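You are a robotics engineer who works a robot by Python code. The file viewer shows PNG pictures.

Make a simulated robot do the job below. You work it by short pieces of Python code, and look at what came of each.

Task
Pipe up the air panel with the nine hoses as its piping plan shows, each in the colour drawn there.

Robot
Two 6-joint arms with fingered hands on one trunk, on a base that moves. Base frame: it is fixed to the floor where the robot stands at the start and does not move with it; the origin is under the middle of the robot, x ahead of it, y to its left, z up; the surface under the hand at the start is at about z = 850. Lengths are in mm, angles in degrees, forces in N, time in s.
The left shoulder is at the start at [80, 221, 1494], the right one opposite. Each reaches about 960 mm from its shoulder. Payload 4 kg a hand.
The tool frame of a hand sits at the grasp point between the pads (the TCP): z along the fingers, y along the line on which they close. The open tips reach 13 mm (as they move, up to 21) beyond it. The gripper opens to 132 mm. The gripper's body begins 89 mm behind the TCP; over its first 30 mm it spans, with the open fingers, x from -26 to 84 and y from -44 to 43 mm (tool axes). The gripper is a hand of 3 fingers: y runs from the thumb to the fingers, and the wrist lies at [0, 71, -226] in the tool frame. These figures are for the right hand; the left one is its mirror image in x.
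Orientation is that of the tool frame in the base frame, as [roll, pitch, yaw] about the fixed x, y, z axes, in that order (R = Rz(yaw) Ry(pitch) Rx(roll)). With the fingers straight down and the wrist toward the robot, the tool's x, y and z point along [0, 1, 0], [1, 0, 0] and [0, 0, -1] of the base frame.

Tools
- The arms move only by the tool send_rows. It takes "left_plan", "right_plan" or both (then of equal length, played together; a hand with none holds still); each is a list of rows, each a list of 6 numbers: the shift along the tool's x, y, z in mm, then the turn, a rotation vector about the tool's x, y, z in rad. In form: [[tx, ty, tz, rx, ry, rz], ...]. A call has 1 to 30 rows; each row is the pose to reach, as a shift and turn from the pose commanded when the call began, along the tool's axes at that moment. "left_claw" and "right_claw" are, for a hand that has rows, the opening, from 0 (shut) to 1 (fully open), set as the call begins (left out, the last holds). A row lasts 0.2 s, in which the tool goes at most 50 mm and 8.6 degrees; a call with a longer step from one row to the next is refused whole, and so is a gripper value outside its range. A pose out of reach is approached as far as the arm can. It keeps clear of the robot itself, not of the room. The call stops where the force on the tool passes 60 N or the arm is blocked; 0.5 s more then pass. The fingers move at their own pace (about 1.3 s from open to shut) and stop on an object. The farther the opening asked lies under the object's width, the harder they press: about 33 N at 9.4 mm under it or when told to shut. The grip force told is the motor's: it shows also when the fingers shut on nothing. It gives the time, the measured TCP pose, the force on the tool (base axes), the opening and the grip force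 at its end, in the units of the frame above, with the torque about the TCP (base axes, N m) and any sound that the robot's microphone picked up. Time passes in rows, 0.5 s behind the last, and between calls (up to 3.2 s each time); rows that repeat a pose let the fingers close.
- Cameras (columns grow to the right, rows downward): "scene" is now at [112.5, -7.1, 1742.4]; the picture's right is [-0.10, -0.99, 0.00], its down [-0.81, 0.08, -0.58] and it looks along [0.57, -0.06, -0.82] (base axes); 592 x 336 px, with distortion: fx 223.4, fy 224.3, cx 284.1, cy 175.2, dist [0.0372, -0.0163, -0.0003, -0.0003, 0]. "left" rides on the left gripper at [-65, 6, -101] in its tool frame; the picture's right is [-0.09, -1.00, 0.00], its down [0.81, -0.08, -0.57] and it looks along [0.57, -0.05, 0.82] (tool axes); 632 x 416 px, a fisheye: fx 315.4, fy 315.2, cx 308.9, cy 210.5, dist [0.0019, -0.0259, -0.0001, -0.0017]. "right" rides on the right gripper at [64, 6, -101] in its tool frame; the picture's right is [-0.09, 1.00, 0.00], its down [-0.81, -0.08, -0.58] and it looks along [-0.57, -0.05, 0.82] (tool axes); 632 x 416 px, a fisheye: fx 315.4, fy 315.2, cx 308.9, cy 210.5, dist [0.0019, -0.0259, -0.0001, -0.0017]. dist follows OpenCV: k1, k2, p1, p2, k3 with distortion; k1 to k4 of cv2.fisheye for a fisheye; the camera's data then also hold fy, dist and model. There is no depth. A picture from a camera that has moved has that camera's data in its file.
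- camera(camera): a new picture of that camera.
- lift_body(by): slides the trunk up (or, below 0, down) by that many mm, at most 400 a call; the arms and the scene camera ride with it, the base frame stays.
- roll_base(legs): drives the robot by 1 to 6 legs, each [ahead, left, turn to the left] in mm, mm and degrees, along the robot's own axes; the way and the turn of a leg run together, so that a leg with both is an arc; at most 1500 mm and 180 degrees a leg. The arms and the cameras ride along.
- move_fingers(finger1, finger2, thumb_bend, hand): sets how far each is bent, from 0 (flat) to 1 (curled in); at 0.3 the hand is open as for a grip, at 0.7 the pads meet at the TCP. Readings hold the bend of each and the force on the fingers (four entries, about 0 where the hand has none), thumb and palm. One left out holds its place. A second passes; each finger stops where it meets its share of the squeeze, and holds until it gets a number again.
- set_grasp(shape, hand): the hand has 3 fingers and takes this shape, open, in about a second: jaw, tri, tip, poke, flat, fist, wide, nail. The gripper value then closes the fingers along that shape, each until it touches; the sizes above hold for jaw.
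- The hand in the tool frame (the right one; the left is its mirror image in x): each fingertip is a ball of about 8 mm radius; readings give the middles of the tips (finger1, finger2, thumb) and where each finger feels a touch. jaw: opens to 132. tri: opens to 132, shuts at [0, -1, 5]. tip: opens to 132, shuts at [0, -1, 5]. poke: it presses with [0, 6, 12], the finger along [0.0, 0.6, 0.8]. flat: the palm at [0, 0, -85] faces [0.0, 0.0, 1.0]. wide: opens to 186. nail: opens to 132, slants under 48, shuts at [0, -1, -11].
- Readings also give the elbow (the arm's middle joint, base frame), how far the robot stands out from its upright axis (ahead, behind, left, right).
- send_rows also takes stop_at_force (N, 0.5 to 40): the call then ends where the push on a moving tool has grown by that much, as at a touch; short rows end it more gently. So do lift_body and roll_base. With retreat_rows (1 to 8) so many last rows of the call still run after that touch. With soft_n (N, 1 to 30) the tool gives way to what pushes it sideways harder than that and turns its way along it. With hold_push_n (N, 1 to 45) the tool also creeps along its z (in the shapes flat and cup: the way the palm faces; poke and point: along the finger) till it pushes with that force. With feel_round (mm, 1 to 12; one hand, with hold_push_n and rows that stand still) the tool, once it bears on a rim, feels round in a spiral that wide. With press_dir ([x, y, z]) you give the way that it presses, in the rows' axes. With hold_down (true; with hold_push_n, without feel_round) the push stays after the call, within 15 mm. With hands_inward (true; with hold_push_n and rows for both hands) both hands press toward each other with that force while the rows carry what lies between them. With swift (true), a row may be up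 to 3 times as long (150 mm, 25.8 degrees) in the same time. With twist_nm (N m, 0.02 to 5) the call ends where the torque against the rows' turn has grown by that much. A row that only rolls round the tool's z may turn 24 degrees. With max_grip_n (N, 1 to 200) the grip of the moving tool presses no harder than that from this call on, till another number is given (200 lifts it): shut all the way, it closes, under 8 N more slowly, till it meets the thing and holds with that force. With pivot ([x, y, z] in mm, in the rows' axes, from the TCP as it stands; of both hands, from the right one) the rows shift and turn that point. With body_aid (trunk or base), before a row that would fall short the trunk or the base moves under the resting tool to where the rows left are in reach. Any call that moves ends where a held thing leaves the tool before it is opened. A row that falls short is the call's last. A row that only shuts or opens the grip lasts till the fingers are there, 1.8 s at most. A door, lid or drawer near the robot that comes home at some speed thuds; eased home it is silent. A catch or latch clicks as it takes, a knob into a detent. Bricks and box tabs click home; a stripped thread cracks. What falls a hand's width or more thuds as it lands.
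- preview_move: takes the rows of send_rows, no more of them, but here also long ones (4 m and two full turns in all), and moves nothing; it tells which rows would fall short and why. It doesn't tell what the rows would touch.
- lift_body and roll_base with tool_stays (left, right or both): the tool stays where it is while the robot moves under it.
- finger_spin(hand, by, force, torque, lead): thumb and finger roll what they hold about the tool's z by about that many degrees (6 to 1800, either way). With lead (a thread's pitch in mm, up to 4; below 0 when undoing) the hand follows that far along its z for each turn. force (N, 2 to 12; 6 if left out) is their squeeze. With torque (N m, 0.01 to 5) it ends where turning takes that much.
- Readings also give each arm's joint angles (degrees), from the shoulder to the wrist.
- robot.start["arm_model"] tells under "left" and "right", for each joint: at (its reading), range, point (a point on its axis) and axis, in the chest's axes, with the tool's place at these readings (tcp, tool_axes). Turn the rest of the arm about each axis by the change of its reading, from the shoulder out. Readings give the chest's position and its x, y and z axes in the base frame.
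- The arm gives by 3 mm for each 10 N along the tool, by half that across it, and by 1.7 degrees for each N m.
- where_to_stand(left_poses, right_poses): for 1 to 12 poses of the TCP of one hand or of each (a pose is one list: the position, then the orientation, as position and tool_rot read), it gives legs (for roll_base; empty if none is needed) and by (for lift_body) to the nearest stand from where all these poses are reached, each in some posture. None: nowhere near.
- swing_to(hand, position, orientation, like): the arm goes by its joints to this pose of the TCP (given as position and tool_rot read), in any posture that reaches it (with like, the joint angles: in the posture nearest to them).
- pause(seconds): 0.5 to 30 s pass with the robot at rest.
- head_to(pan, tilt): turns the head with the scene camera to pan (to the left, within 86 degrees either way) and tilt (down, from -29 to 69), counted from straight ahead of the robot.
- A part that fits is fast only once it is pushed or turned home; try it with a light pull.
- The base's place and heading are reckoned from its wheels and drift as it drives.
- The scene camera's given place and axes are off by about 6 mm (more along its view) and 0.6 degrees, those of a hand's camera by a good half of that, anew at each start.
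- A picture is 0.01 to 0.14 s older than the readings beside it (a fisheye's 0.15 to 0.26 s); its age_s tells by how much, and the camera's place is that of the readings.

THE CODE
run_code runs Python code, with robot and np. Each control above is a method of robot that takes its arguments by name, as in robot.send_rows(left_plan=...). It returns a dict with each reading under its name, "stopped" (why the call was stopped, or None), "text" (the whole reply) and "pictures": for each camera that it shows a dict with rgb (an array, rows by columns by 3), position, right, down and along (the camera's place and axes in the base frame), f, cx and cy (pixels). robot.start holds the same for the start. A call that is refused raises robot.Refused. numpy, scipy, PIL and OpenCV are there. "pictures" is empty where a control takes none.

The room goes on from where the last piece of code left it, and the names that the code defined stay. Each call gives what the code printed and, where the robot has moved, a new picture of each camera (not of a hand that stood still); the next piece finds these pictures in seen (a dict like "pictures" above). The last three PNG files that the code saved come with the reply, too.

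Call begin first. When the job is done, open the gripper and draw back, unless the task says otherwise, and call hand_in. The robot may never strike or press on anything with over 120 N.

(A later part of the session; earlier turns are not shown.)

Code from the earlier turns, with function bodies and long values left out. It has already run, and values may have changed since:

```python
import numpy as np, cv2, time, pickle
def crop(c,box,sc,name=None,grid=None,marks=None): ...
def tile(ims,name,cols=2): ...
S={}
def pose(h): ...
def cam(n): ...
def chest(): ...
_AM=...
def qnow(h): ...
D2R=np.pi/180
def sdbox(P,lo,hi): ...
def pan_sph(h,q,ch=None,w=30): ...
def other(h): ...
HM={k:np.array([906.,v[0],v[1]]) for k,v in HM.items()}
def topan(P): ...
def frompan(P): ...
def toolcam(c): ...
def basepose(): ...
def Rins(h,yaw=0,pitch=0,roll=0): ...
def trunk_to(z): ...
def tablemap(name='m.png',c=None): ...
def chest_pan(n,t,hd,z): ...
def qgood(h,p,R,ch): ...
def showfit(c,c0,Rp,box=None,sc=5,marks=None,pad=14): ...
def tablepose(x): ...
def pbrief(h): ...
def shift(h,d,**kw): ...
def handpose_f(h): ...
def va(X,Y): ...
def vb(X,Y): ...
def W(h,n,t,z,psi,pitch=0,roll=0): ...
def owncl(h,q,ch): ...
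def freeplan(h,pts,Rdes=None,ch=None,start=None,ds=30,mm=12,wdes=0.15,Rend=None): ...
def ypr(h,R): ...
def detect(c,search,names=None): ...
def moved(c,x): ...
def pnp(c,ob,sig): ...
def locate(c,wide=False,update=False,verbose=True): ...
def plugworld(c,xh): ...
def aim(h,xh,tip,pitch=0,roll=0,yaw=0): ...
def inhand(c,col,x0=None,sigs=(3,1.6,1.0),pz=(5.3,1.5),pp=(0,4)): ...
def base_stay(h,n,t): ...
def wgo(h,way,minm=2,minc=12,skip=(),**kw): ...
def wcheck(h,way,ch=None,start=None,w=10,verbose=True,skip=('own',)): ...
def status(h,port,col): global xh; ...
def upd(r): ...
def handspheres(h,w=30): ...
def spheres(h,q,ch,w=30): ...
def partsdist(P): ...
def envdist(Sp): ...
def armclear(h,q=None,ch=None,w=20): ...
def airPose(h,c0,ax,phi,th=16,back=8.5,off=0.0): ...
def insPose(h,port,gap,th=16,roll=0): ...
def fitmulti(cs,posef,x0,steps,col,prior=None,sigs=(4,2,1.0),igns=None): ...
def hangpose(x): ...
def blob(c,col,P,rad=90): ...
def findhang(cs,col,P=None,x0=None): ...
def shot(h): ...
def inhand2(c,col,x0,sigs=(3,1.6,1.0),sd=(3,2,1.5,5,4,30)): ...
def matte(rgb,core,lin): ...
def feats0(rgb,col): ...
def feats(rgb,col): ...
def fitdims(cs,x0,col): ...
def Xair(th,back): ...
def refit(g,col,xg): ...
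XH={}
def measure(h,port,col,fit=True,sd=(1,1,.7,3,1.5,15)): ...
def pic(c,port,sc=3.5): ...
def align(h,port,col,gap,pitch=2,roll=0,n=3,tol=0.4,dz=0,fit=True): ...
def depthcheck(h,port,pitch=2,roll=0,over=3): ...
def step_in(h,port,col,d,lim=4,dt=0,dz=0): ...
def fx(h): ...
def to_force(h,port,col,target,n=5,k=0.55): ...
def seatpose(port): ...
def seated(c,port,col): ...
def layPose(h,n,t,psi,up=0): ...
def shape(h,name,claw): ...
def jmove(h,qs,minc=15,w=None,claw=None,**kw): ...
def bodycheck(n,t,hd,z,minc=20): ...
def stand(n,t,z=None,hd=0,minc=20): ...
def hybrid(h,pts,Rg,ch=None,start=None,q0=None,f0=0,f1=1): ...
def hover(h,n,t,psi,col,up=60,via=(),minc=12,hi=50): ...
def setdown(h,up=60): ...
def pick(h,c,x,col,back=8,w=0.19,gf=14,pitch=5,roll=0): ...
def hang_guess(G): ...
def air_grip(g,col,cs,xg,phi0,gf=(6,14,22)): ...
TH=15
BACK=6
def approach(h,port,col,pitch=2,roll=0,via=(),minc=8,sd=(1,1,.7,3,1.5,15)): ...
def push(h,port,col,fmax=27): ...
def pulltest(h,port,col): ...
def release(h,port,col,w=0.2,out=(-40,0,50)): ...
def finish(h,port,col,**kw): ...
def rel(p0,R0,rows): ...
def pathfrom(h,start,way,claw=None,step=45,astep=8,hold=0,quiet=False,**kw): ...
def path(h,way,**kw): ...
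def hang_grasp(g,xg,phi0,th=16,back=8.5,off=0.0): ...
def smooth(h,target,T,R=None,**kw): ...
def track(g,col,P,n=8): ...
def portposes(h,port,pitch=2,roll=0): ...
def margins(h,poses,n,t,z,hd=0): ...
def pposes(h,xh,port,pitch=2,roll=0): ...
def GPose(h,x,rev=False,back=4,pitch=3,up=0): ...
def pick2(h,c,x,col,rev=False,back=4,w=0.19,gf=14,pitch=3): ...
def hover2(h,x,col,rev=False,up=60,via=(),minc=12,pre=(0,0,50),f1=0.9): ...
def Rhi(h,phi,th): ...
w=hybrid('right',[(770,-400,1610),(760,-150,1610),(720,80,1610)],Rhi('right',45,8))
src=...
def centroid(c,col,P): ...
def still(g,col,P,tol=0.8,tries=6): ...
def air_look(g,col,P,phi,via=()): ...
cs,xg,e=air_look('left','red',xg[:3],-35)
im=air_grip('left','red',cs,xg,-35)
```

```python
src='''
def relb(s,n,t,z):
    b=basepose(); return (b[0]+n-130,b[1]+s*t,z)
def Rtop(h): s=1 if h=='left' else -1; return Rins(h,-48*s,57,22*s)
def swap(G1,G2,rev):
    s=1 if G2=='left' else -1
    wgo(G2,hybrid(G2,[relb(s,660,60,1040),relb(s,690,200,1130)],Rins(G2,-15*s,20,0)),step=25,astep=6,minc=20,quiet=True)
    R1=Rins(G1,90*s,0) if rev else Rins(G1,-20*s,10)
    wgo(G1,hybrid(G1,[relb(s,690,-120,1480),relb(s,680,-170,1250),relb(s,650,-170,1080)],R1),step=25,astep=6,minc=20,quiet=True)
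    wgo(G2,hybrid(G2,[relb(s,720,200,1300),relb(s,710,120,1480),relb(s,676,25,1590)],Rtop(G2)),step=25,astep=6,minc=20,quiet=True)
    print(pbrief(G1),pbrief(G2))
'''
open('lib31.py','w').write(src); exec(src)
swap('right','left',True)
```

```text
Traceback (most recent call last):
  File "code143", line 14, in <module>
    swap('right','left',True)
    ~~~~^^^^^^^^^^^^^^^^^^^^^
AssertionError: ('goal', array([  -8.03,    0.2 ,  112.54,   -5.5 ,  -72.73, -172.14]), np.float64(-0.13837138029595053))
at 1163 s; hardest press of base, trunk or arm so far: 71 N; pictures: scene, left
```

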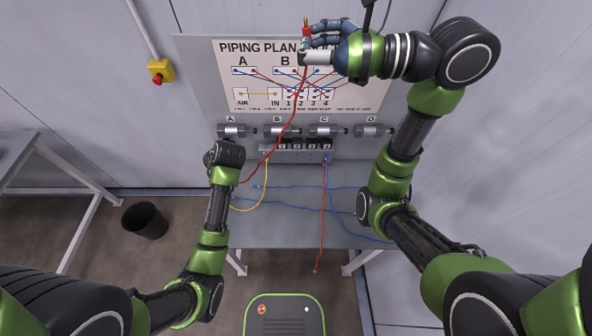

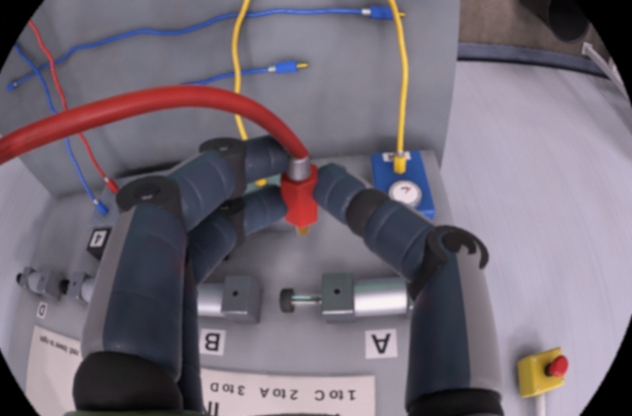

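```python
print(qnow('right'),_AM['right']['lo'],_AM['right']['hi'])
for psi in(0,30,60,90,120,150,180):
  for pit in(0,-25):
    q,m=qgood('right',frompan(relb(1,650,-170,1080)),Rins('right',psi,pit),chest()); print(psi,pit,np.round(q),round(m))
```

```text
[  3.5  36.8 134.9  87.6 -96.3  86.6] [-107.  -66.    2. -164. -115. -172.] [107. 124. 147. 164. 115. 172.]
0 0 [ -15.   13.   96.  -43. -114.  -91.] 1
0 -25 [ -13.   27.   71.  -42. -124. -103.] -9
30 0 [ -16.    8.  103.  -39.  -97. -114.] 18
30 -25 [ -18.   21.   81.  -48. -109. -124.] 6
60 0 [ -13.    3.  109.  -27.  -81. -140.] 32
60 -25 [ -22.   13.   93.  -45.  -92. -145.] 23
90 0 [  -8.    1.  112.   -5.  -72. -172.] 0
90 -25 [ -22.    4.  105.  -34.  -76. -169.] 3
120 0 [ -2.   2. 111.  18. -76. 154.] 18
120 -25 [-17.  -4. 113. -11. -64. 158.] 14
150 0 [  1.   5. 106.  34. -89. 125.] 26
150 -25 [ -7.  -7. 116.  21. -67. 117.] 31
180 0 [   2.   11.   99.   42. -107.  101.] 8
180 -25 [  3.  -4. 113.  42. -87.  84.] 28
at 1163 s; hardest press of base, trunk or arm so far: 71 N; pictures: none, as the robot has not moved
```

```python
src='''
def swap(G1,G2,rev,first=True):
    s=1 if G2=='left' else -1
    if first: wgo(G2,hybrid(G2,[relb(s,660,60,1040),relb(s,690,200,1130)],Rins(G2,-15*s,20,0)),step=25,astep=6,minc=20,quiet=True)
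    R1=Rins(G1,125*s,0) if rev else Rins(G1,-20*s,10)
    wgo(G1,hybrid(G1,[relb(s,690,-120,1480),relb(s,680,-170,1250),relb(s,650,-170,1080)],R1),step=25,astep=6,minc=20,quiet=True)
    wgo(G2,hybrid(G2,[relb(s,720,200,1300),relb(s,710,120,1480),relb(s,676,25,1590)],Rtop(G2)),step=25,astep=6,minc=20,quiet=True)
    print(pbrief(G1),pbrief(G2))
'''
open('lib32.py','w').write(src); exec(src)
swap('right','left',True,first=False)
```

```text
right pan=[ 649.73 -228.12 1081.08] F=[ 0.64  0.34 -0.4 ] w=7.0 g=13.7 stop=None left pan=[ 675.21  -32.1  1591.48] F=[-0.34  0.64  0.1 ] w=8.2 g=22.1 stop=None
at 1182 s; hardest press of base, trunk or arm so far: 71 N; pictures: scene, right, left
```

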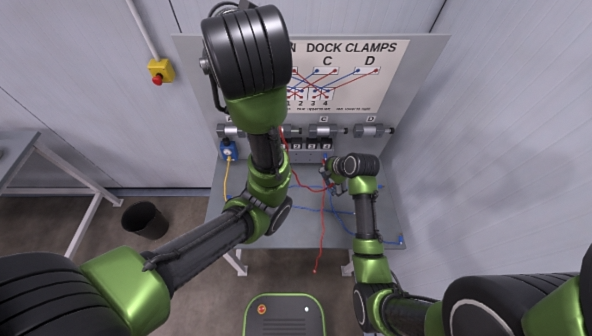

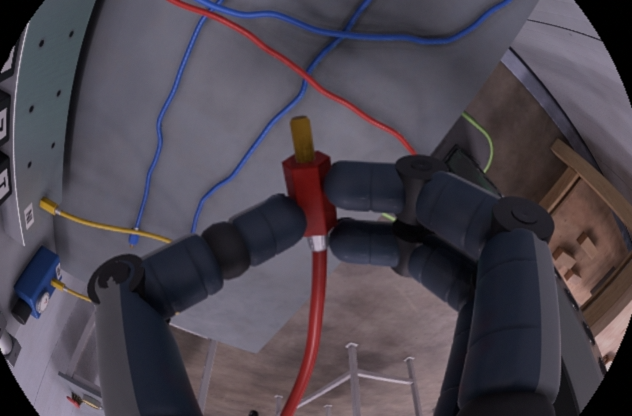

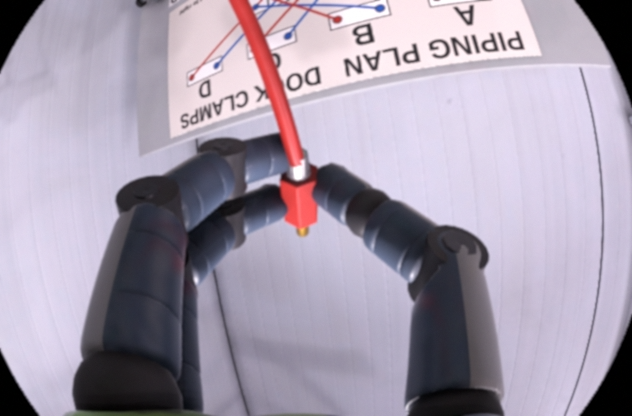

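```python
src='''
def letgo(G1,rev):
    s=1 if G1=='right' else -1
    R1=Rins(G1,125*s,20) if rev else Rins(G1,-40*s,-15)
    wgo(G1,hybrid(G1,[relb(s,660,-50,1035)],R1),step=15,astep=5,minc=20,quiet=True,hold=2)
    shift(G1,[0,0,0],claw=0.3,hold=6,quiet=True)
    p,R=pose(G1); wgo(G1,[(frompan(relb(s,660,-120,1070)),R),(frompan(relb(s,640,-200,1090)),R)],step=25,quiet=True)
'''
open('lib33.py','w').write(src); exec(src)
letgo('right',True)
upd(robot.pause(seconds=30))
```

```text
at 1220 s; hardest press of base, trunk or arm so far: 71 N; pictures: scene, right
```

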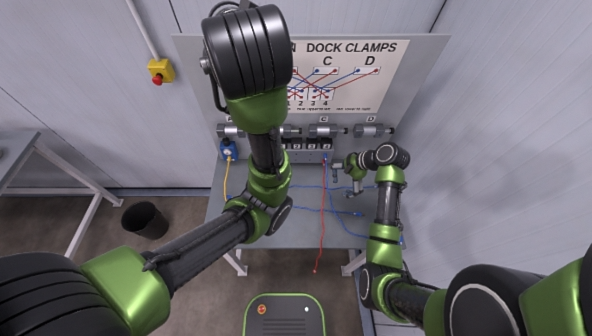

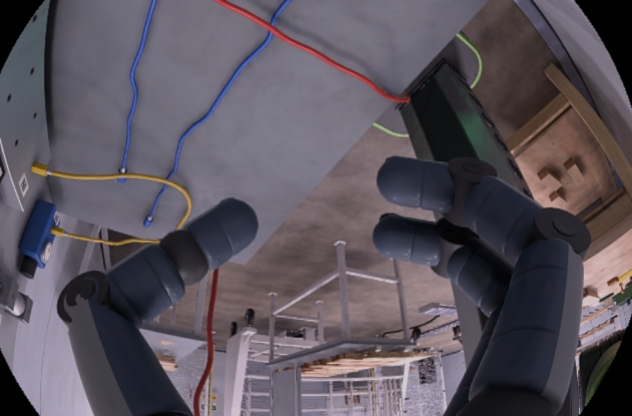

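```python
cs,xg,e=air_look('right','red',np.array([630,-10,995.]),35)
assert e<0.13
im=air_grip('right','red',cs,xg,35); im.save('b.png')
```

```text
swing px 1.9
  swing px 10.1
  swing px 13.0
  swing px 0.1
locate ['1U', '2U', '3U', '1L', '2L', '3L'] x [ 1.    0.43  0.51 -0.03 -0.09  0.22] err 0.11
locate ['1U', '2U', '3U', '1L', '2L', '3L'] x [ 0.54  0.21 -0.03 -0.01  0.01 -0.05] err 0.08
hang [622.86 -12.   997.9   -1.75   0.5  -17.34] 0.112
phi 47 [-10.  -5.  78.  81. -75.  -4.] 40
margin (34.1, array([ 587.,  -50., 1020.]), array([ -4., -12.,  88.,  79., -81.,  -3.])) clear (156, 'table', 22, array([ 620.,  -15., 1005.])) jump 4
  [622.82 -11.49 998.29  -0.82  -0.45 -16.08] 0.134
  [622.58 -12.03 998.19  -1.01  -0.16 -17.18] 0.118 off [ 1.26 -0.73  1.31]
  [622.28 -11.63 998.31  -0.99  -0.17 -17.4 ] 0.125 off [-0.19 -0.42 -0.86]
  [622.18 -11.84 998.31  -0.81  -0.18 -17.54] 0.126 off [-0.7  -0.46  1.3 ]
  grip 6 [  5.97  -1.06  -6.49  -4.88 -15.05  27.79] 0.117
  grip 14 [  6.27  -0.84  -6.38  -4.65 -14.64  26.3 ] 0.112
  grip 22 [  6.37  -0.8   -6.26  -4.63 -15.04  26.22] 0.116
right pan=[ 619.05  -15.27 1005.98] F=[-0.44 -0.36  0.4 ] w=8.1 g=21.9 stop=None tips=[[11.1, 10.4, 4.8], [-11.3, 11.1, 4.4], [0.2, -13.3, 3.0]] ff=[9.2, 10.9, 0.1, 0.0, 21.0, 0.0] touch=[[10.0, 4.8, 4.0], [-10.6, 6.0, 4.7], [-0.5, -6.8, 3.8]]
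at 1330 s; hardest press of base, trunk or arm so far: 71 N; pictures: scene, right, a.png, b.png
```

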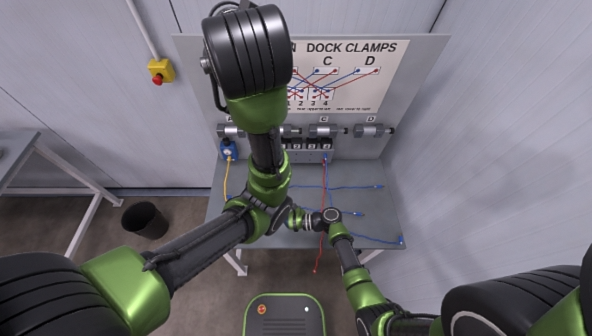

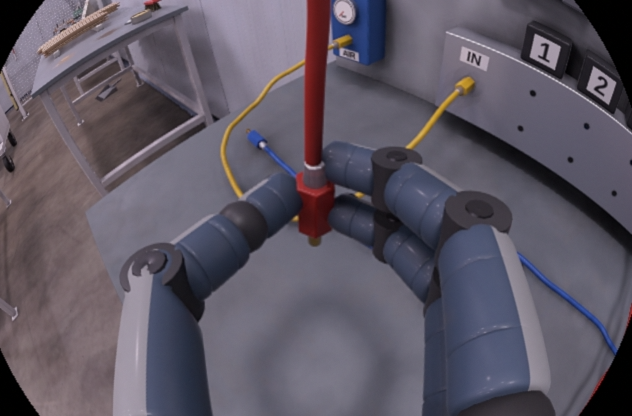

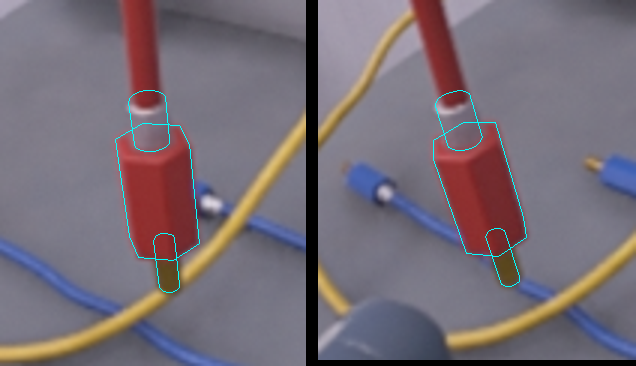

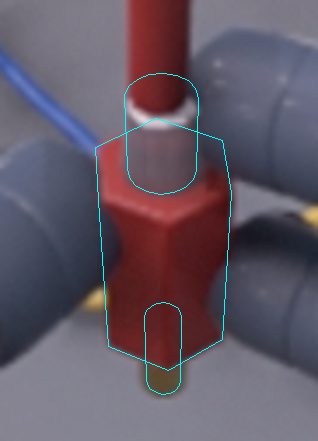

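```python
for n,t,z in[(170,-60,1560),(200,-60,1560),(170,-60,1520),(200,0,1540),(200,-140,1580),(200,-200,1580)]: print(n,t,z,'DR',margins('right',portposes('right','DR'),n,t,z))
for roll in(0,-10):
  for n,t,z in[(205,-200,1490),(205,-250,1490),(180,-270,1490),(205,-270,1520),(215,-150,1490)]: print(roll,n,t,z,'3L',margins('left',portposes('left','3L',2,roll),n,t,z))
for roll in(0,-5,-10,-15):
    p,R=aim('left',XH['left'],HM['3L']+[14,0,0],2,roll); ch=chest_pan(205,-250,0,1490); q,m=qgood('left',p,R,ch); Sp=pan_sph('left',q,ch,10)
    d=sdbox(Sp[:20,:3],[830,-261.8,946],[906,-245.8,963])-Sp[:20,3]; print(roll,d.min())
```

```text
170 -60 1560 DR [(38, 63.3), (34, 98.6), (29, 139.3), (19, 199.3)]
200 -60 1560 DR [(35, 63.3), (33, 98.6), (28, 139.3), (18, 199.2)]
170 -60 1520 DR [(33, 63.3), (29, 98.6), (24, 139.3), (14, 199.3)]
200 0 1540 DR [(37, 63.2), (35, 98.5), (29, 139.2), (19, 199.2)]
200 -140 1580 DR [(32, 63.3), (29, 98.6), (24, 139.3), (15, 199.3)]
200 -200 1580 DR [(28, 63.3), (25, 98.7), (20, 139.3), (10, 199.3)]
0 205 -200 1490 3L [(29, 22.9), (23, 61.8), (16, 94.0), (4, 154.1)]
0 205 -250 1490 3L [(29, 22.9), (24, 61.9), (18, 94.0), (6, 154.1)]
0 180 -270 1490 3L [(32, 23.0), (27, 61.9), (21, 94.1), (9, 154.2)]
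0 205 -270 1520 3L [(34, 22.9), (29, 61.9), (22, 94.0), (11, 154.1)]
0 215 -150 1490 3L [(19, 22.9), (21, 61.8), (14, 93.9), (1, 154.0)]
-10 205 -200 1490 3L [(32, 22.9), (26, 67.8), (19, 94.1), (7, 153.9)]
-10 205 -250 1490 3L [(32, 22.9), (27, 67.8), (21, 94.1), (9, 154.0)]
-10 180 -270 1490 3L [(36, 23.0), (30, 67.9), (24, 94.1), (11, 154.0)]
-10 205 -270 1520 3L [(37, 22.9), (32, 67.9), (26, 94.1), (14, 154.0)]
-10 215 -150 1490 3L [(31, 22.9), (24, 67.7), (17, 94.0), (4, 153.9)]
0 6.154019954342996
-5 9.752200029595144
-10 13.69018797804236
-15 17.923752194420445
at 1330 s; hardest press of base, trunk or arm so far: 71 N; pictures: none, as the robot has not moved
```

```python
src='''
def bothdown(Ghi,PL_,PR_):
    """after the second air grip: both hands turn their plugs towards the panel"""
    Glo=other(Ghi); s=1 if Ghi=='left' else -1; P={'left':PL_,'right':PR_}
    Rr={h:aim(h,XH[h],HM['IN'],2,0)[1] for h in P}
    wgo(Ghi,hybrid(Ghi,[relb(s,700,100,1500),relb(s,710,200,1330),P[Ghi]],Rr[Ghi]),step=30,astep=6,quiet=True)
    wgo(Glo,hybrid(Glo,[relb(s,640,0,1020),P[Glo]],Rr[Glo]),step=30,astep=6,quiet=True)
def refresh(h,col):
    c=shot(h); XH[h],e=inhand2(c,col,XH[h],sd=(3,2,.3,5,5,30)); print(h,'xh',XH[h],round(e,3),S[h+'_touch'])
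'''
open('lib34.py','w').write(src); exec(src)
bothdown('left',(700,110,1130),(660,-300,1070))
stand(200,-160,1520)
refresh('left','red'); refresh('right','red'); print(pbrief('left'),pbrief('right'))
```

```text
base None [ 202.9  -161.03    0.43]
left xh [  7.68  -2.5   -5.89   7.52 -23.09  30.66] 0.126 [[-9.5, 8.8, 2.0], [10.6, 8.7, 4.9], [1.4, -2.9, 2.9]]
right xh [  6.91  -0.63  -6.25  -5.29 -16.18  25.79] 0.083 [[9.8, 4.5, 3.4], [-11.2, 5.3, 5.1], [0.1, -6.8, 3.0]]
left pan=[ 773.56    7.47 1066.28] F=[-0.15 -0.49 -0.4 ] w=8.6 g=21.9 stop=None right pan=[ 731.42 -401.37 1005.88] F=[-0.36 -0.57 -0.8 ] w=8.2 g=22.2 stop=None
at 1348 s; hardest press of base, trunk or arm so far: 71 N; pictures: scene, right, left
```

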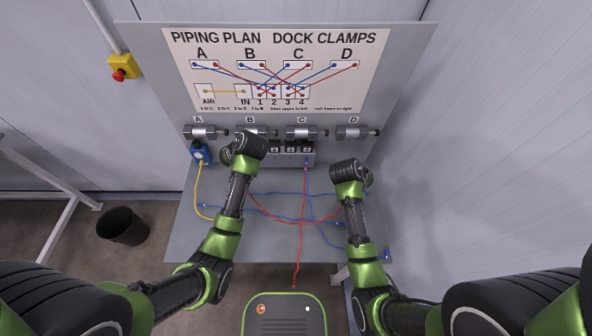

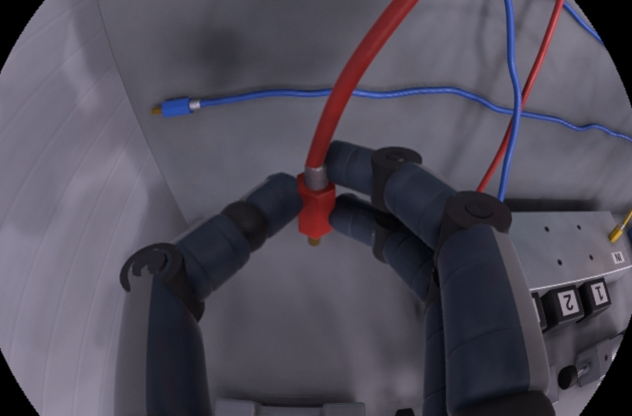

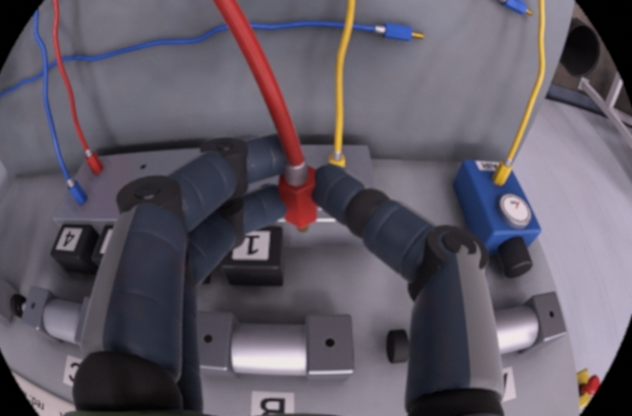

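```python
p,R=pose('right'); wgo('right',[(frompan([740,-490,1005]),R)],step=25,quiet=True)
h='left'
ims=approach(h,'3L','red',roll=-10,via=[aim(h,XH[h],HM['3L']+[-110,20,80],2,-10)],sd=(1,1,.2,3,1.5,15)); tile(ims,'a.png')
```

```text
depth: q [-29.  35.  40. -42. -73. -46.] margin 28 room (36.6, 'parts', 21)
locate ['1U', '3U', '1L', '3L'] x [ 0.31 -2.39 -0.67 -0.07  0.04 -0.38] err 0.1
  align 3L: err=[-14.14  -5.43  -1.61] yaw/pitch=[-0.09  0.74] xh=[  7.75  -2.51  -5.75   7.95 -24.01  31.63] e=0.12 holes=['1U', '3U', '1L', '3L']
  align 3L: err=[-0.49  1.41 -0.04] yaw/pitch=[-0.07  1.6 ] xh=[  7.65  -2.57  -5.59   8.   -24.38  30.54] e=0.12 holes=['1U', '3U', '1L', '3L']
  align 3L: err=[-11.78   1.42   0.08] yaw/pitch=[-0.02  1.44] xh=[  7.54  -2.6   -5.44   8.08 -24.54  29.84] e=0.12 holes=['1U', '3U', '1L', '3L']
  align 3L: err=[-0.    0.21  1.26] yaw/pitch=[-0.29  2.3 ] xh=[  7.33  -2.59  -5.2    7.88 -24.51  29.29] e=0.13 holes=['1U', '3U', '1L']
  align 3L: err=[-1.84 -0.18  0.63] yaw/pitch=[-0.67  2.01] xh=[  7.2   -2.61  -4.99   7.84 -24.66  28.99] e=0.12 holes=['1U', '3U', '1L', '3L']
  align 3L: err=[ 0.69  1.2  -1.69] yaw/pitch=[0.57 1.45] xh=[  7.09  -2.64  -4.79   7.91 -24.75  29.03] e=0.11 holes=['1U', '3U', '1L', '3L']
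at 1359 s; hardest press of base, trunk or arm so far: 71 N; pictures: scene, right, left, a.png
```

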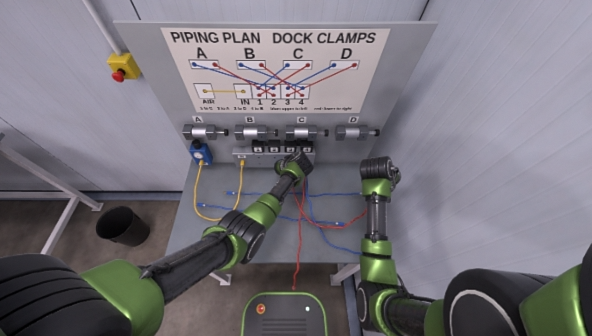

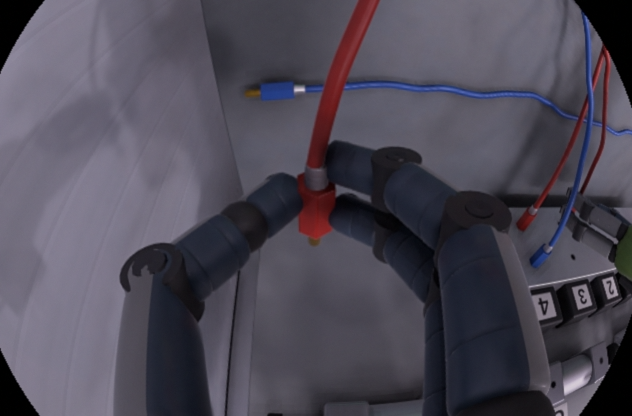

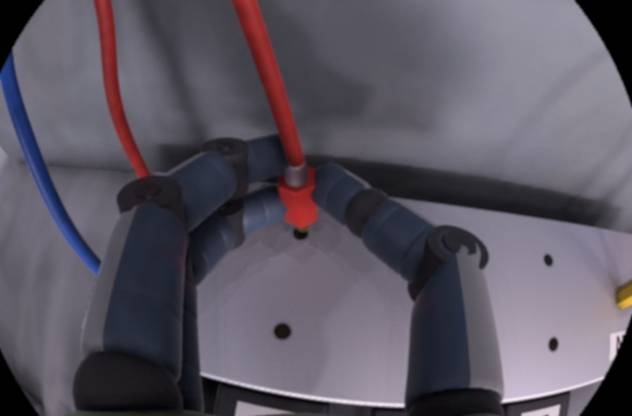

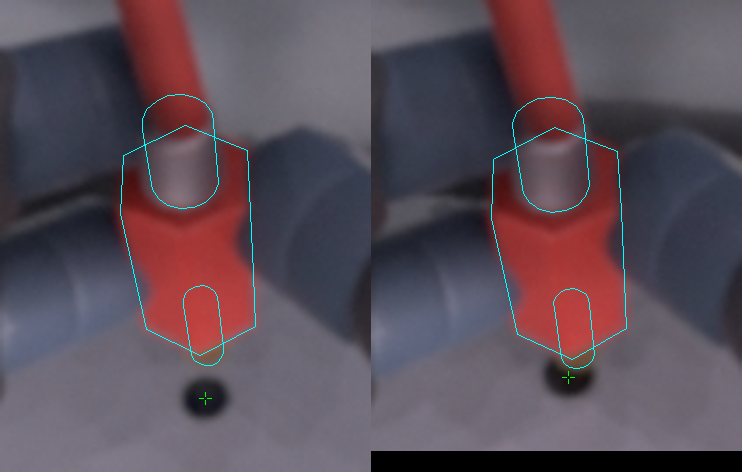

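```python
src='''
def inhand3(c,col,x0,sigs=(2,1.0),sd=(2,2,3,3,3,15)):
    h=c['h']; x0=np.array(x0,float); sg=1 if h=='left' else -1
    T=S.get(h+'_touch'); th=T[2] if T and T[2] is not None else [0,0,3.2]
    pr=lambda x: np.r_[(x-x0)/np.array(sd)*1.5,(x[2]+th[2]+(x[0]-sg*th[0])*np.tan(-x[4]*D2R))/0.04]
    return fitmulti([toolcam(c)],handpose_f(h),x0,[.3,.3,.5,1,1.5,4],col,prior=pr,sigs=sigs,igns=[c['fm']])
def measure(h,port,col,fit=True,sd=None):
    c=shot(h); c=locate(c,verbose=False) or c; e=0
    if fit: XH[h],e=inhand3(c,col,XH[h])
    tip,ax=plugworld(c,XH[h]); return c,tip-HM[port],np.degrees([ax[1],ax[2]]),e
def refresh(h,col):
    c=shot(h); XH[h],e=inhand3(c,col,XH[h],sigs=(3,1.6,1.),sd=(3,2,3,5,6,30)); print(h,'xh',XH[h],round(e,3),S[h+'_touch'])
'''
open('lib35.py','w').write(src); exec(src)
c=align('left','3L','red',4,2,-10,n=1,tol=0.7)
ok=finish('left','3L','red'); print(ok)
```

```text
align 3L: err=[ 1.15  1.11 -2.22] yaw/pitch=[0.81 2.2 ] xh=[  8.02  -2.56  -6.24   8.02 -23.97  29.71] e=0.13 holes=['1U', '3U', '1L', '3L']
  align 3L: err=[-0.47 -0.3   0.66] yaw/pitch=[0.34 1.98] xh=[  7.66  -2.58  -5.66   8.02 -24.19  29.36] e=0.13 holes=['1U', '3U', '1L']
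  tip=[-1.97 -0.94  0.3 ] F=[-0.2   0.93 -0.3 ] g=22.7 ff=[8.4, 12.4, 0.0, 0.1, 21.4, 0.1] 
  tip=[-0.81  0.23  0.19] F=[ 0.13  0.29 -0.1 ] g=21.9 ff=[8.3, 12.5, 0.0, 0.0, 21.4, 0.0] 
  tip=[2.68 0.35 0.74] F=[-1.87  0.4  -1.5 ] g=22.1 ff=[8.6, 12.4, 0.0, 0.1, 21.3, 0.0] 
  tip=[6.67 0.2  0.32] F=[-3.47 -0.44  0.2 ] g=21.9 ff=[9.0, 12.5, 0.0, 0.0, 21.8, 0.1] 
  tip=[8.79 0.12 0.01] F=[-7.8  -0.58  0.6 ] g=22.4 ff=[10.0, 12.9, 0.0, 0.0, 22.4, 0.0] 
  tip=[10.27  0.69 -0.14] F=[-15.03   0.49  -0.3 ] g=21.5 ff=[11.5, 13.2, 0.1, 0.1, 22.0, 0.0] 
  >> heard: snap
  tip=[14.92  0.43 -0.04] F=[-12.84  -0.65  -0.1 ] g=21.7 ff=[11.3, 13.0, 0.1, 0.0, 22.9, 0.0] 
  tip=[14.02  0.62  0.56] F=[ 3.04 -1.63 -2.3 ] g=21.7 ff=[8.4, 13.4, 0.1, 0.1, 20.9, 0.0] 
  tip=[13.89  0.83  0.92] F=[ 6.21 -1.16 -1.5 ] g=21.9 ff=[8.0, 13.2, 0.0, 0.0, 20.3, 0.2] 
pull 6.2 depth 13.9 held
  tip=[13.96  0.82  0.77] F=[1.03 0.19 1.1 ] g=21.6 ff=[8.5, 13.2, 0.0, 0.0, 21.2, 0.0] 
seat 3L (array([ 1.01, 13.47]), 0.13974958888706648)
True
at 1381 s; hardest press of base, trunk or arm so far: 71 N; pictures: scene, left, a.png
```

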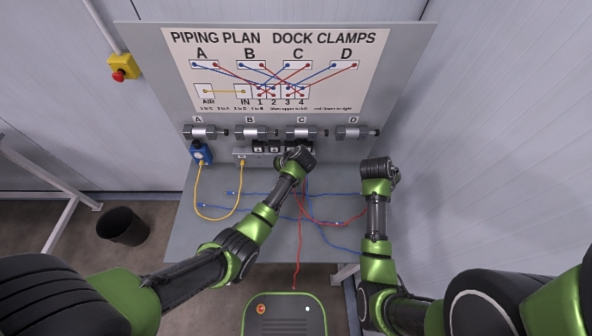

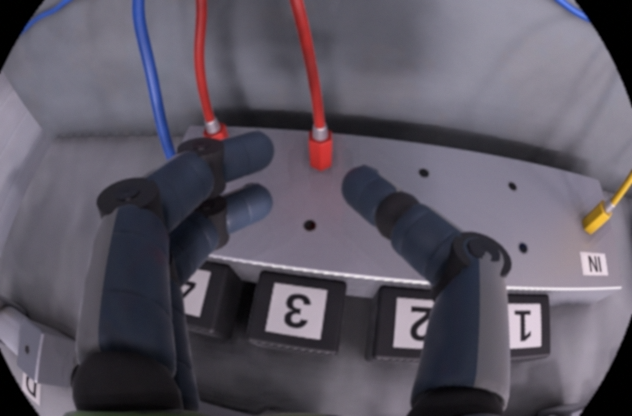

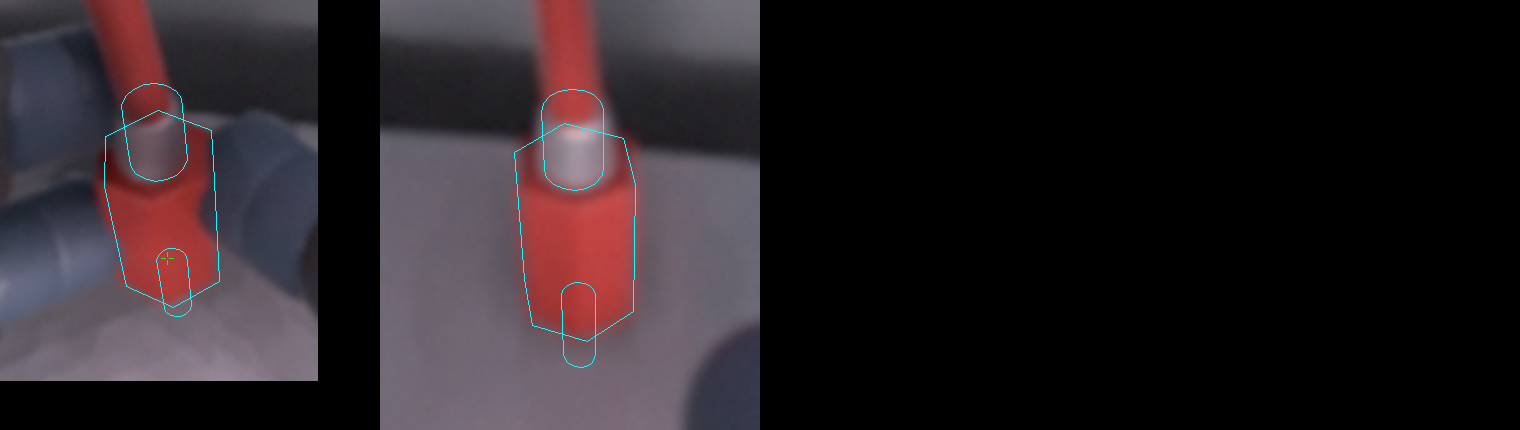

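```python
p,R=pose('left'); wgo('left',[(frompan([770,-150,1030]),R),(frompan([740,80,1090]),Rins('left',-10,20))],step=30,quiet=True)
stand(*basepose()[:2],1570)
h='right'; refresh(h,'red')
ims=approach(h,'DR','red',via=[aim(h,XH[h],HM['DR']+[-120,0,10],2,0)]); tile(ims,'a.png')
```

```text
base None [ 203.22 -159.29    0.04]
right xh [  6.14  -0.55  -4.83  -5.03 -17.7   25.5 ] 0.097 [[10.3, 5.4, 3.7], [-10.9, 6.3, 5.0], [-0.4, -7.6, 3.0]]
depth: q [  2.  24.  84. -40. -83. -93.] margin 32 room (67.4, 'panel', 21)
locate: no holes
  align DR: err=[-13.18   0.73   1.19] yaw/pitch=[-0.08  2.44] xh=[  6.4   -0.44  -5.3   -5.41 -17.39  26.82] e=0.11 holes=['CR', 'DR']
  align DR: err=[-0.46 -0.5  -0.95] yaw/pitch=[0.07 1.94] xh=[  6.46  -0.53  -5.27  -5.18 -17.24  25.84] e=0.08 holes=['CR', 'DR']
  align DR: err=[-11.46  -0.54  -0.61] yaw/pitch=[-0.09  2.13] xh=[  6.37  -0.46  -5.22  -5.41 -17.06  25.75] e=0.08 holes=['CR', 'DR']
  align DR: err=[-0.28 -1.22 -1.07] yaw/pitch=[0.03 2.03] xh=[  6.18  -0.47  -4.71  -5.21 -17.2   25.78] e=0.08 holes=['CR']
  align DR: err=[ 1.6   1.02 -0.83] yaw/pitch=[-0.15  2.29] xh=[  6.64  -0.46  -5.4   -5.47 -16.93  25.98] e=0.08 holes=['CR']
  align DR: err=[-1.27 -0.66  0.17] yaw/pitch=[0.27 1.12] xh=[  6.32  -0.51  -4.89  -5.14 -17.48  25.43] e=0.09 holes=['CR']
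at 1394 s; hardest press of base, trunk or arm so far: 71 N; pictures: scene, right, left, a.png
```

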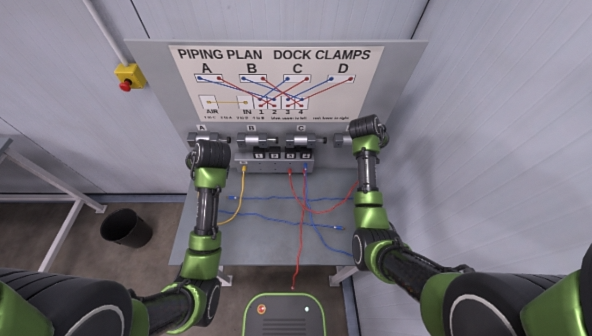

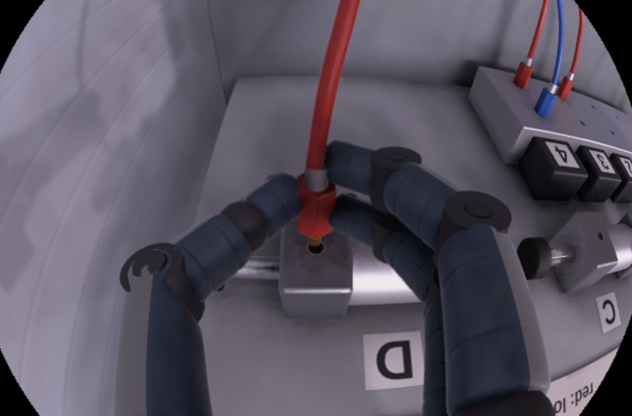

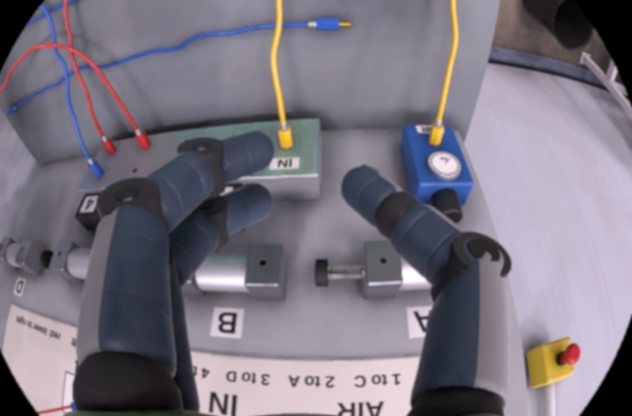

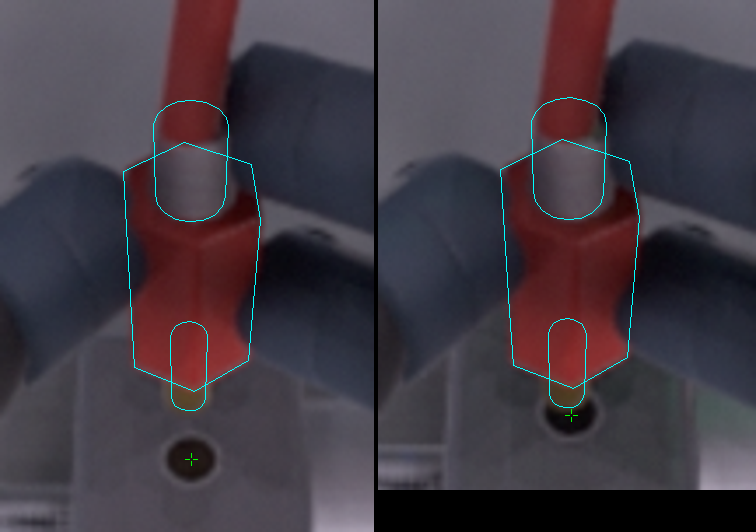

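```python
ok=finish('right','DR','red'); print(ok)
```

```text
tip=[-2.79  0.8   0.81] F=[-0.13 -0.29 -0.9 ] g=22.4 ff=[9.7, 11.6, 0.1, 0.0, 21.3, 0.0] 
  tip=[-0.37  0.2   1.43] F=[0.15 0.49 0.3 ] g=22.0 ff=[9.9, 11.9, 0.0, 0.0, 21.2, 0.0] 
  tip=[ 1.76  0.68 -0.15] F=[-3.08  1.33  0.5 ] g=21.9 ff=[10.2, 12.3, 0.0, 0.2, 21.6, 0.0] 
  tip=[3.34 0.72 0.29] F=[-4.28  1.36  0.3 ] g=22.1 ff=[10.3, 12.3, 0.0, 0.0, 21.6, 0.0] 
  tip=[6.74 0.6  0.12] F=[-5.91  1.13  1.4 ] g=22.5 ff=[10.7, 12.7, 0.0, 0.0, 21.8, 0.0] 
  tip=[7.57 0.2  0.78] F=[-11.37   0.9    1.9 ] g=22.0 ff=[11.8, 12.8, 0.1, 0.1, 22.2, 0.0] 
  >> heard: snap
  tip=[11.8  -0.17  0.07] F=[-14.06   1.09   3.4 ] g=22.2 ff=[13.0, 12.8, 0.0, 0.1, 22.4, 0.1] 
  tip=[12.03  0.03 -0.15] F=[-2.06  0.52  0.  ] g=22.0 ff=[10.8, 12.2, 0.0, 0.0, 21.7, 0.0] 
  tip=[13.05  0.45  1.09] F=[6.66 0.2  1.4 ] g=22.2 ff=[9.5, 12.2, 0.1, 0.1, 21.7, 0.1] 
pull 6.7 depth 13.1 held
  tip=[12.95  0.37  1.62] F=[ 0.66  0.53 -0.2 ] g=22.1 ff=[10.2, 12.4, 0.0, 0.0, 21.7, 0.0] 
seat DR (array([-0.18, 40.91]), 0.14987243119955687)
True
at 1416 s; hardest press of base, trunk or arm so far: 71 N; pictures: scene, right, a.png
```

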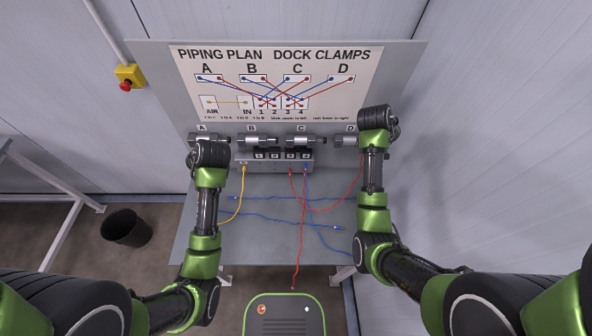

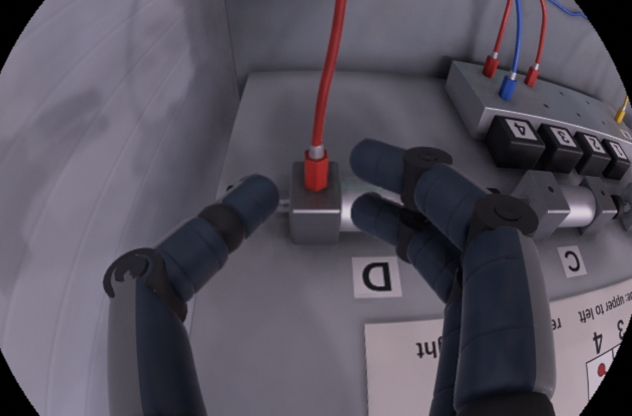

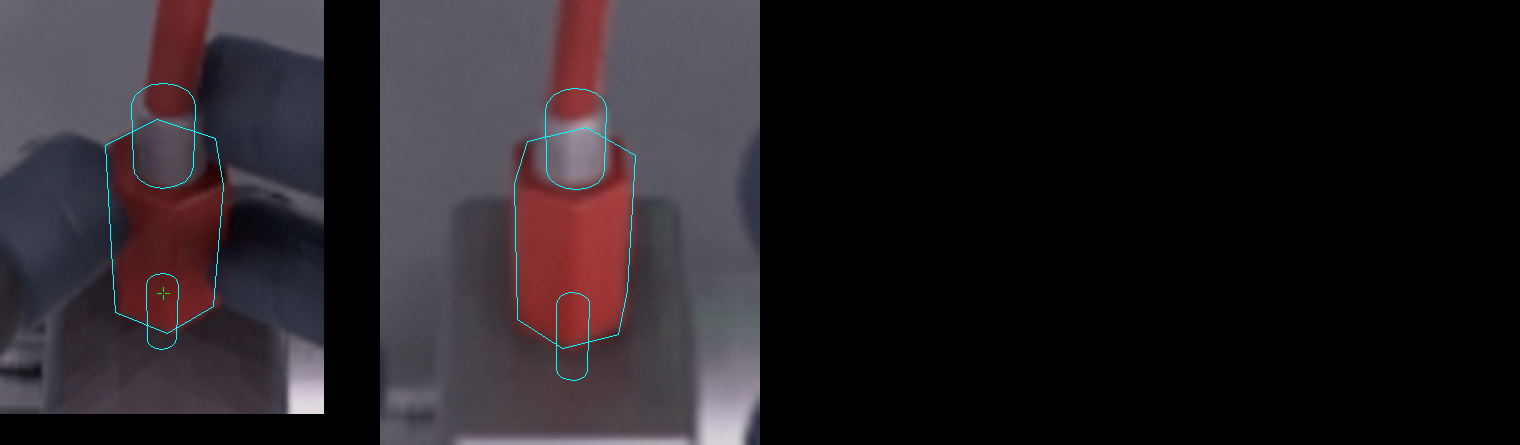

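```python
p,R=pose('right'); wgo('right',[(frompan([760,-480,1190]),R)],step=30,quiet=True)
x=np.array([785,-525,-90.])
ps=[GPose('right',x,True,up=u) for u in(0,60,110)]+[GPose('right',[700,-540,-90],True,up=200)]
for n,t,z in[(150,-60,1470),(180,-60,1470),(180,0,1470),(180,60,1470),(180,0,1520),(180,-100,1520),(180,60,1430)]: print(n,t,z,margins('right',ps,n,t,z))
print(qnow('right'),qgood('right',*ps[0],chest_pan(180,0,0,1470)))
c=tablemap()
```

```text
150 -60 1470 [(27, 80.6), (23, 62.1), (20, 46.2), (20, 140.2)]
180 -60 1470 [(27, 80.6), (23, 62.1), (21, 46.2), (21, 140.1)]
180 0 1470 [(36, 80.5), (31, 62.0), (27, 46.1), (27, 140.0)]
180 60 1470 [(33, 80.3), (38, 61.9), (34, 46.1), (29, 139.9)]
180 0 1520 [(28, 80.5), (35, 61.9), (31, 46.0), (30, 139.9)]
180 -100 1520 [(25, 80.7), (21, 62.1), (18, 46.2), (20, 140.1)]
180 60 1430 [(40, 80.3), (35, 61.9), (31, 46.1), (24, 140.0)]
[   4.3   11.7  118.8  -38.8 -101.  -110.5] (array([ 32.29,  26.91,  56.28,  24.5 , -49.02, 136.11]), np.float64(35.89467833639017))
at 1417 s; hardest press of base, trunk or arm so far: 71 N; pictures: scene, right, m.png
```

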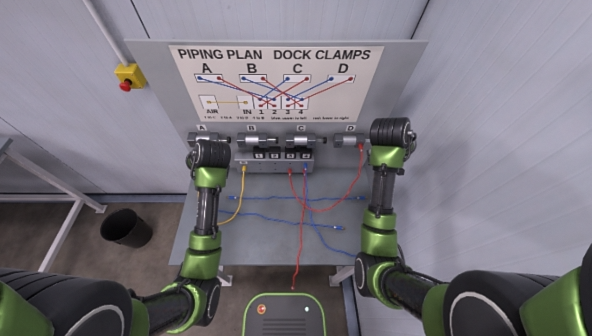

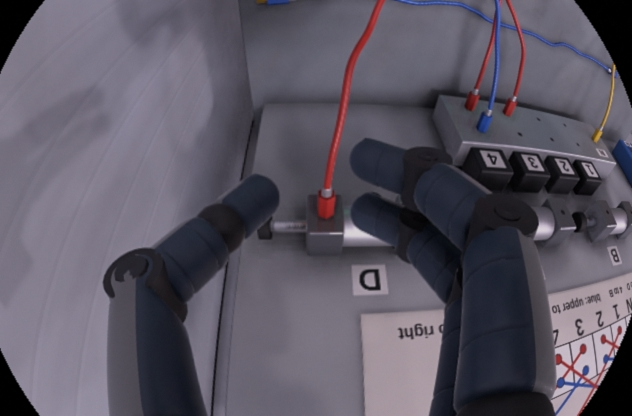

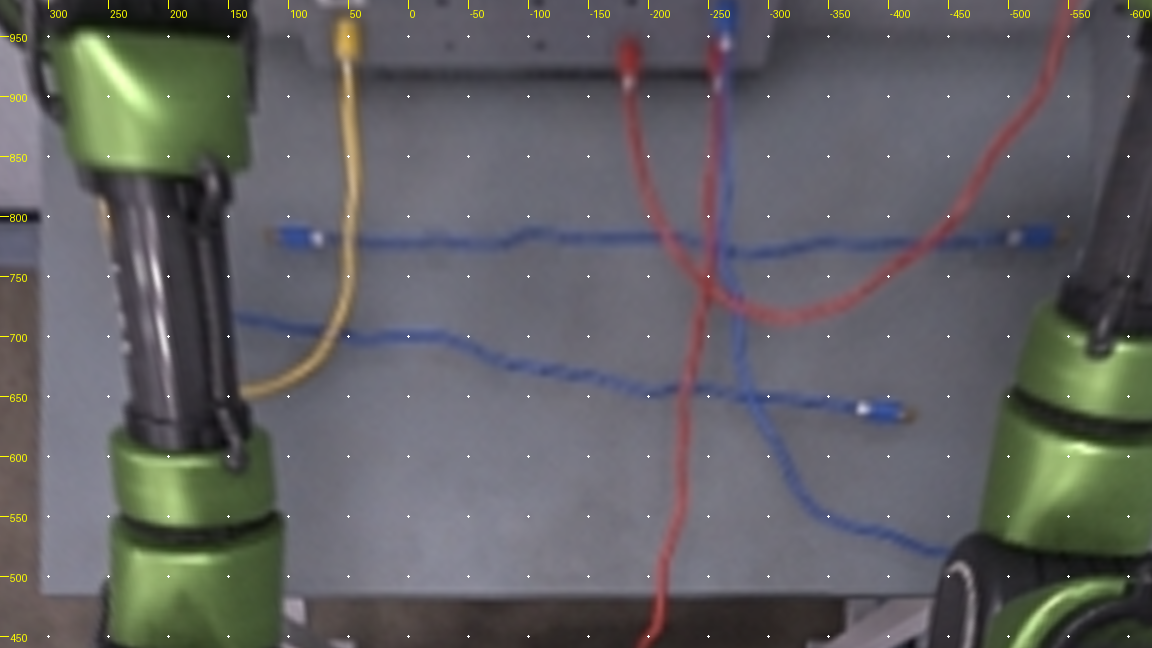

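```python
stand(180,40)
shape('right','nail',0.2)
wgo('right',hybrid('right',[(690,-330,1200),(660,-430,1190)],Rins('right',100,0)),step=30,quiet=True)
trunk_to(1470)
c,x,e=hover2('right',[785,-525,-90],'blue',rev=True,up=45,via=[(670,-525,1040)],pre=(-40,-8,40))
showfit(c,*tablepose(x),sc=4).save('a.png')
```

```text
base None [182.56  32.66   0.24]
plug [ 782.57 -525.19  -87.73] 0.113
at 1438 s; hardest press of base, trunk or arm so far: 71 N; pictures: scene, right, left, a.png
```

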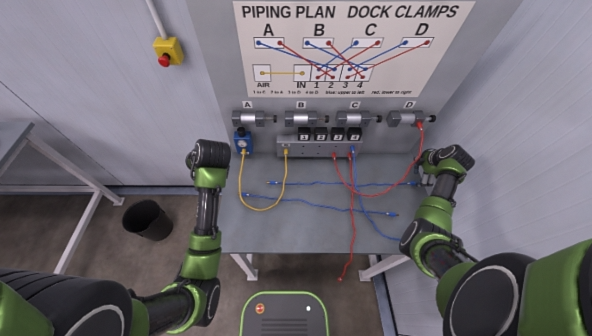

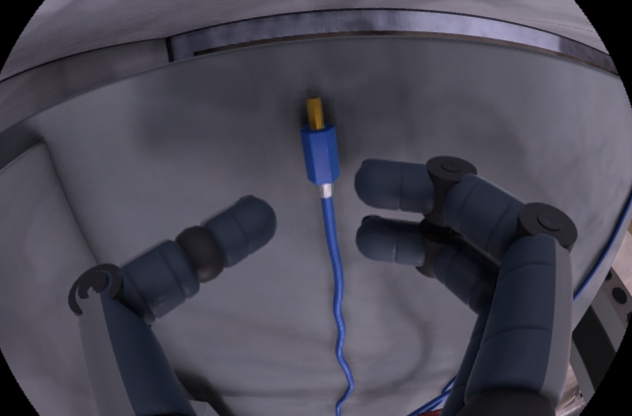

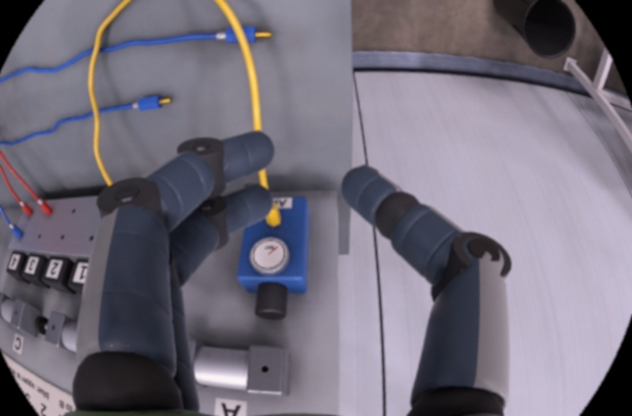

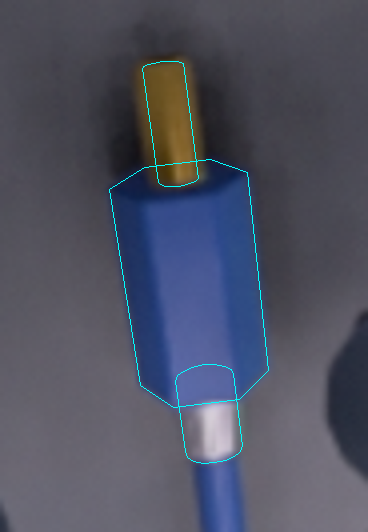

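```python
im=pick2('right',c,x,'blue',rev=True); im.save('b.png')
p,R=pose('right'); wgo('right',[(frompan([760,-535,890]),R),(frompan([700,-535,1000]),R)],step=15,quiet=True)
bodycheck(*basepose(),1585); trunk_to(1585)
w=hybrid('right',[(720,-520,1250),(740,-500,1400)],Rhi('right',5,10)); wcheck('right',w); wgo('right',w,step=18,astep=5,hold=2,stop_at_force=4)
c=cam('scene'); crop(c,[260,90,520,300],4,'a.png')
```

```text
plug [ 782.74 -522.9   -87.7 ] 0.143
touch z 848.2 [None, None, [-4.9, -19.4, -2.0]]
 shut tips=[[11.9, 13.7, -11.1], [-12.0, 13.5, -10.9], [-0.4, -13.8, -12.8]] ff=[2.3, 2.2, 0.0, 0.0, 3.9, 0.1] touch=[[10.8, 8.1, -7.4], [-7.5, 9.0, -9.3], [-0.2, -8.0, -8.5]]
 lifted tips=[[11.8, 12.4, -11.4], [-11.8, 10.6, -10.9], [0.9, -12.3, -12.4]] ff=[1.8, 1.2, 0.1, 0.0, 2.5, 0.0] touch=[[8.2, 6.7, -4.5], [-6.7, 5.0, -5.0], [1.0, -5.2, -8.8]]
right pan=[ 782.69 -519.96  861.68] F=[-0.85 -0.41  0.1 ] w=5.6 g=13.9 stop=None tips=[[11.8, 10.1, -9.5], [-12.2, 9.9, -10.7], [0.6, -9.8, -13.9]] ff=[6.1, 5.7, 0.0, 0.0, 10.6, 0.1] touch=[[8.6, 6.0, -3.1], [-7.6, 4.6, -5.1], [1.1, -5.2, -8.4]]
in hand [ -8.31  -0.45   6.98 182.25   5.65   6.26] 0.218
margin (10.7, array([ 740., -500., 1400.]), array([  57.,   24.,  104.,   92., -104.,   44.])) clear (10, 'rwall', 30, array([ 740., -500., 1400.])) jump 3
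margin (10.7, array([ 740., -500., 1400.]), array([  57.,   24.,  104.,   92., -104.,   44.])) clear (10, 'rwall', 30, array([ 740., -500., 1400.])) jump 3
Traceback (most recent call last):
  File "code156", line 4, in <module>
    w=hybrid('right',[(720,-520,1250),(740,-500,1400)],Rhi('right',5,10)); wcheck('right',w); wgo('right',w,step=18,astep=5,hold=2,stop_at_force=4)
                                                                                              ~~~^^^^^^^^^^^^^^^^^^^^^^^^^^^^^^^^^^^^^^^^^^^^^^^^^^
  File "code66", line 5, in wgo
    wcheck(h,way,skip=tuple(skip)+('own',)); raise RuntimeError('path check failed')
                                             ^^^^^^^^^^^^^^^^^^^^^^^^^^^^^^^^^^^^^^^
RuntimeError: path check failed
at 1455 s; hardest press of base, trunk or arm so far: 71 N; pictures: scene, right, left, b.png
```

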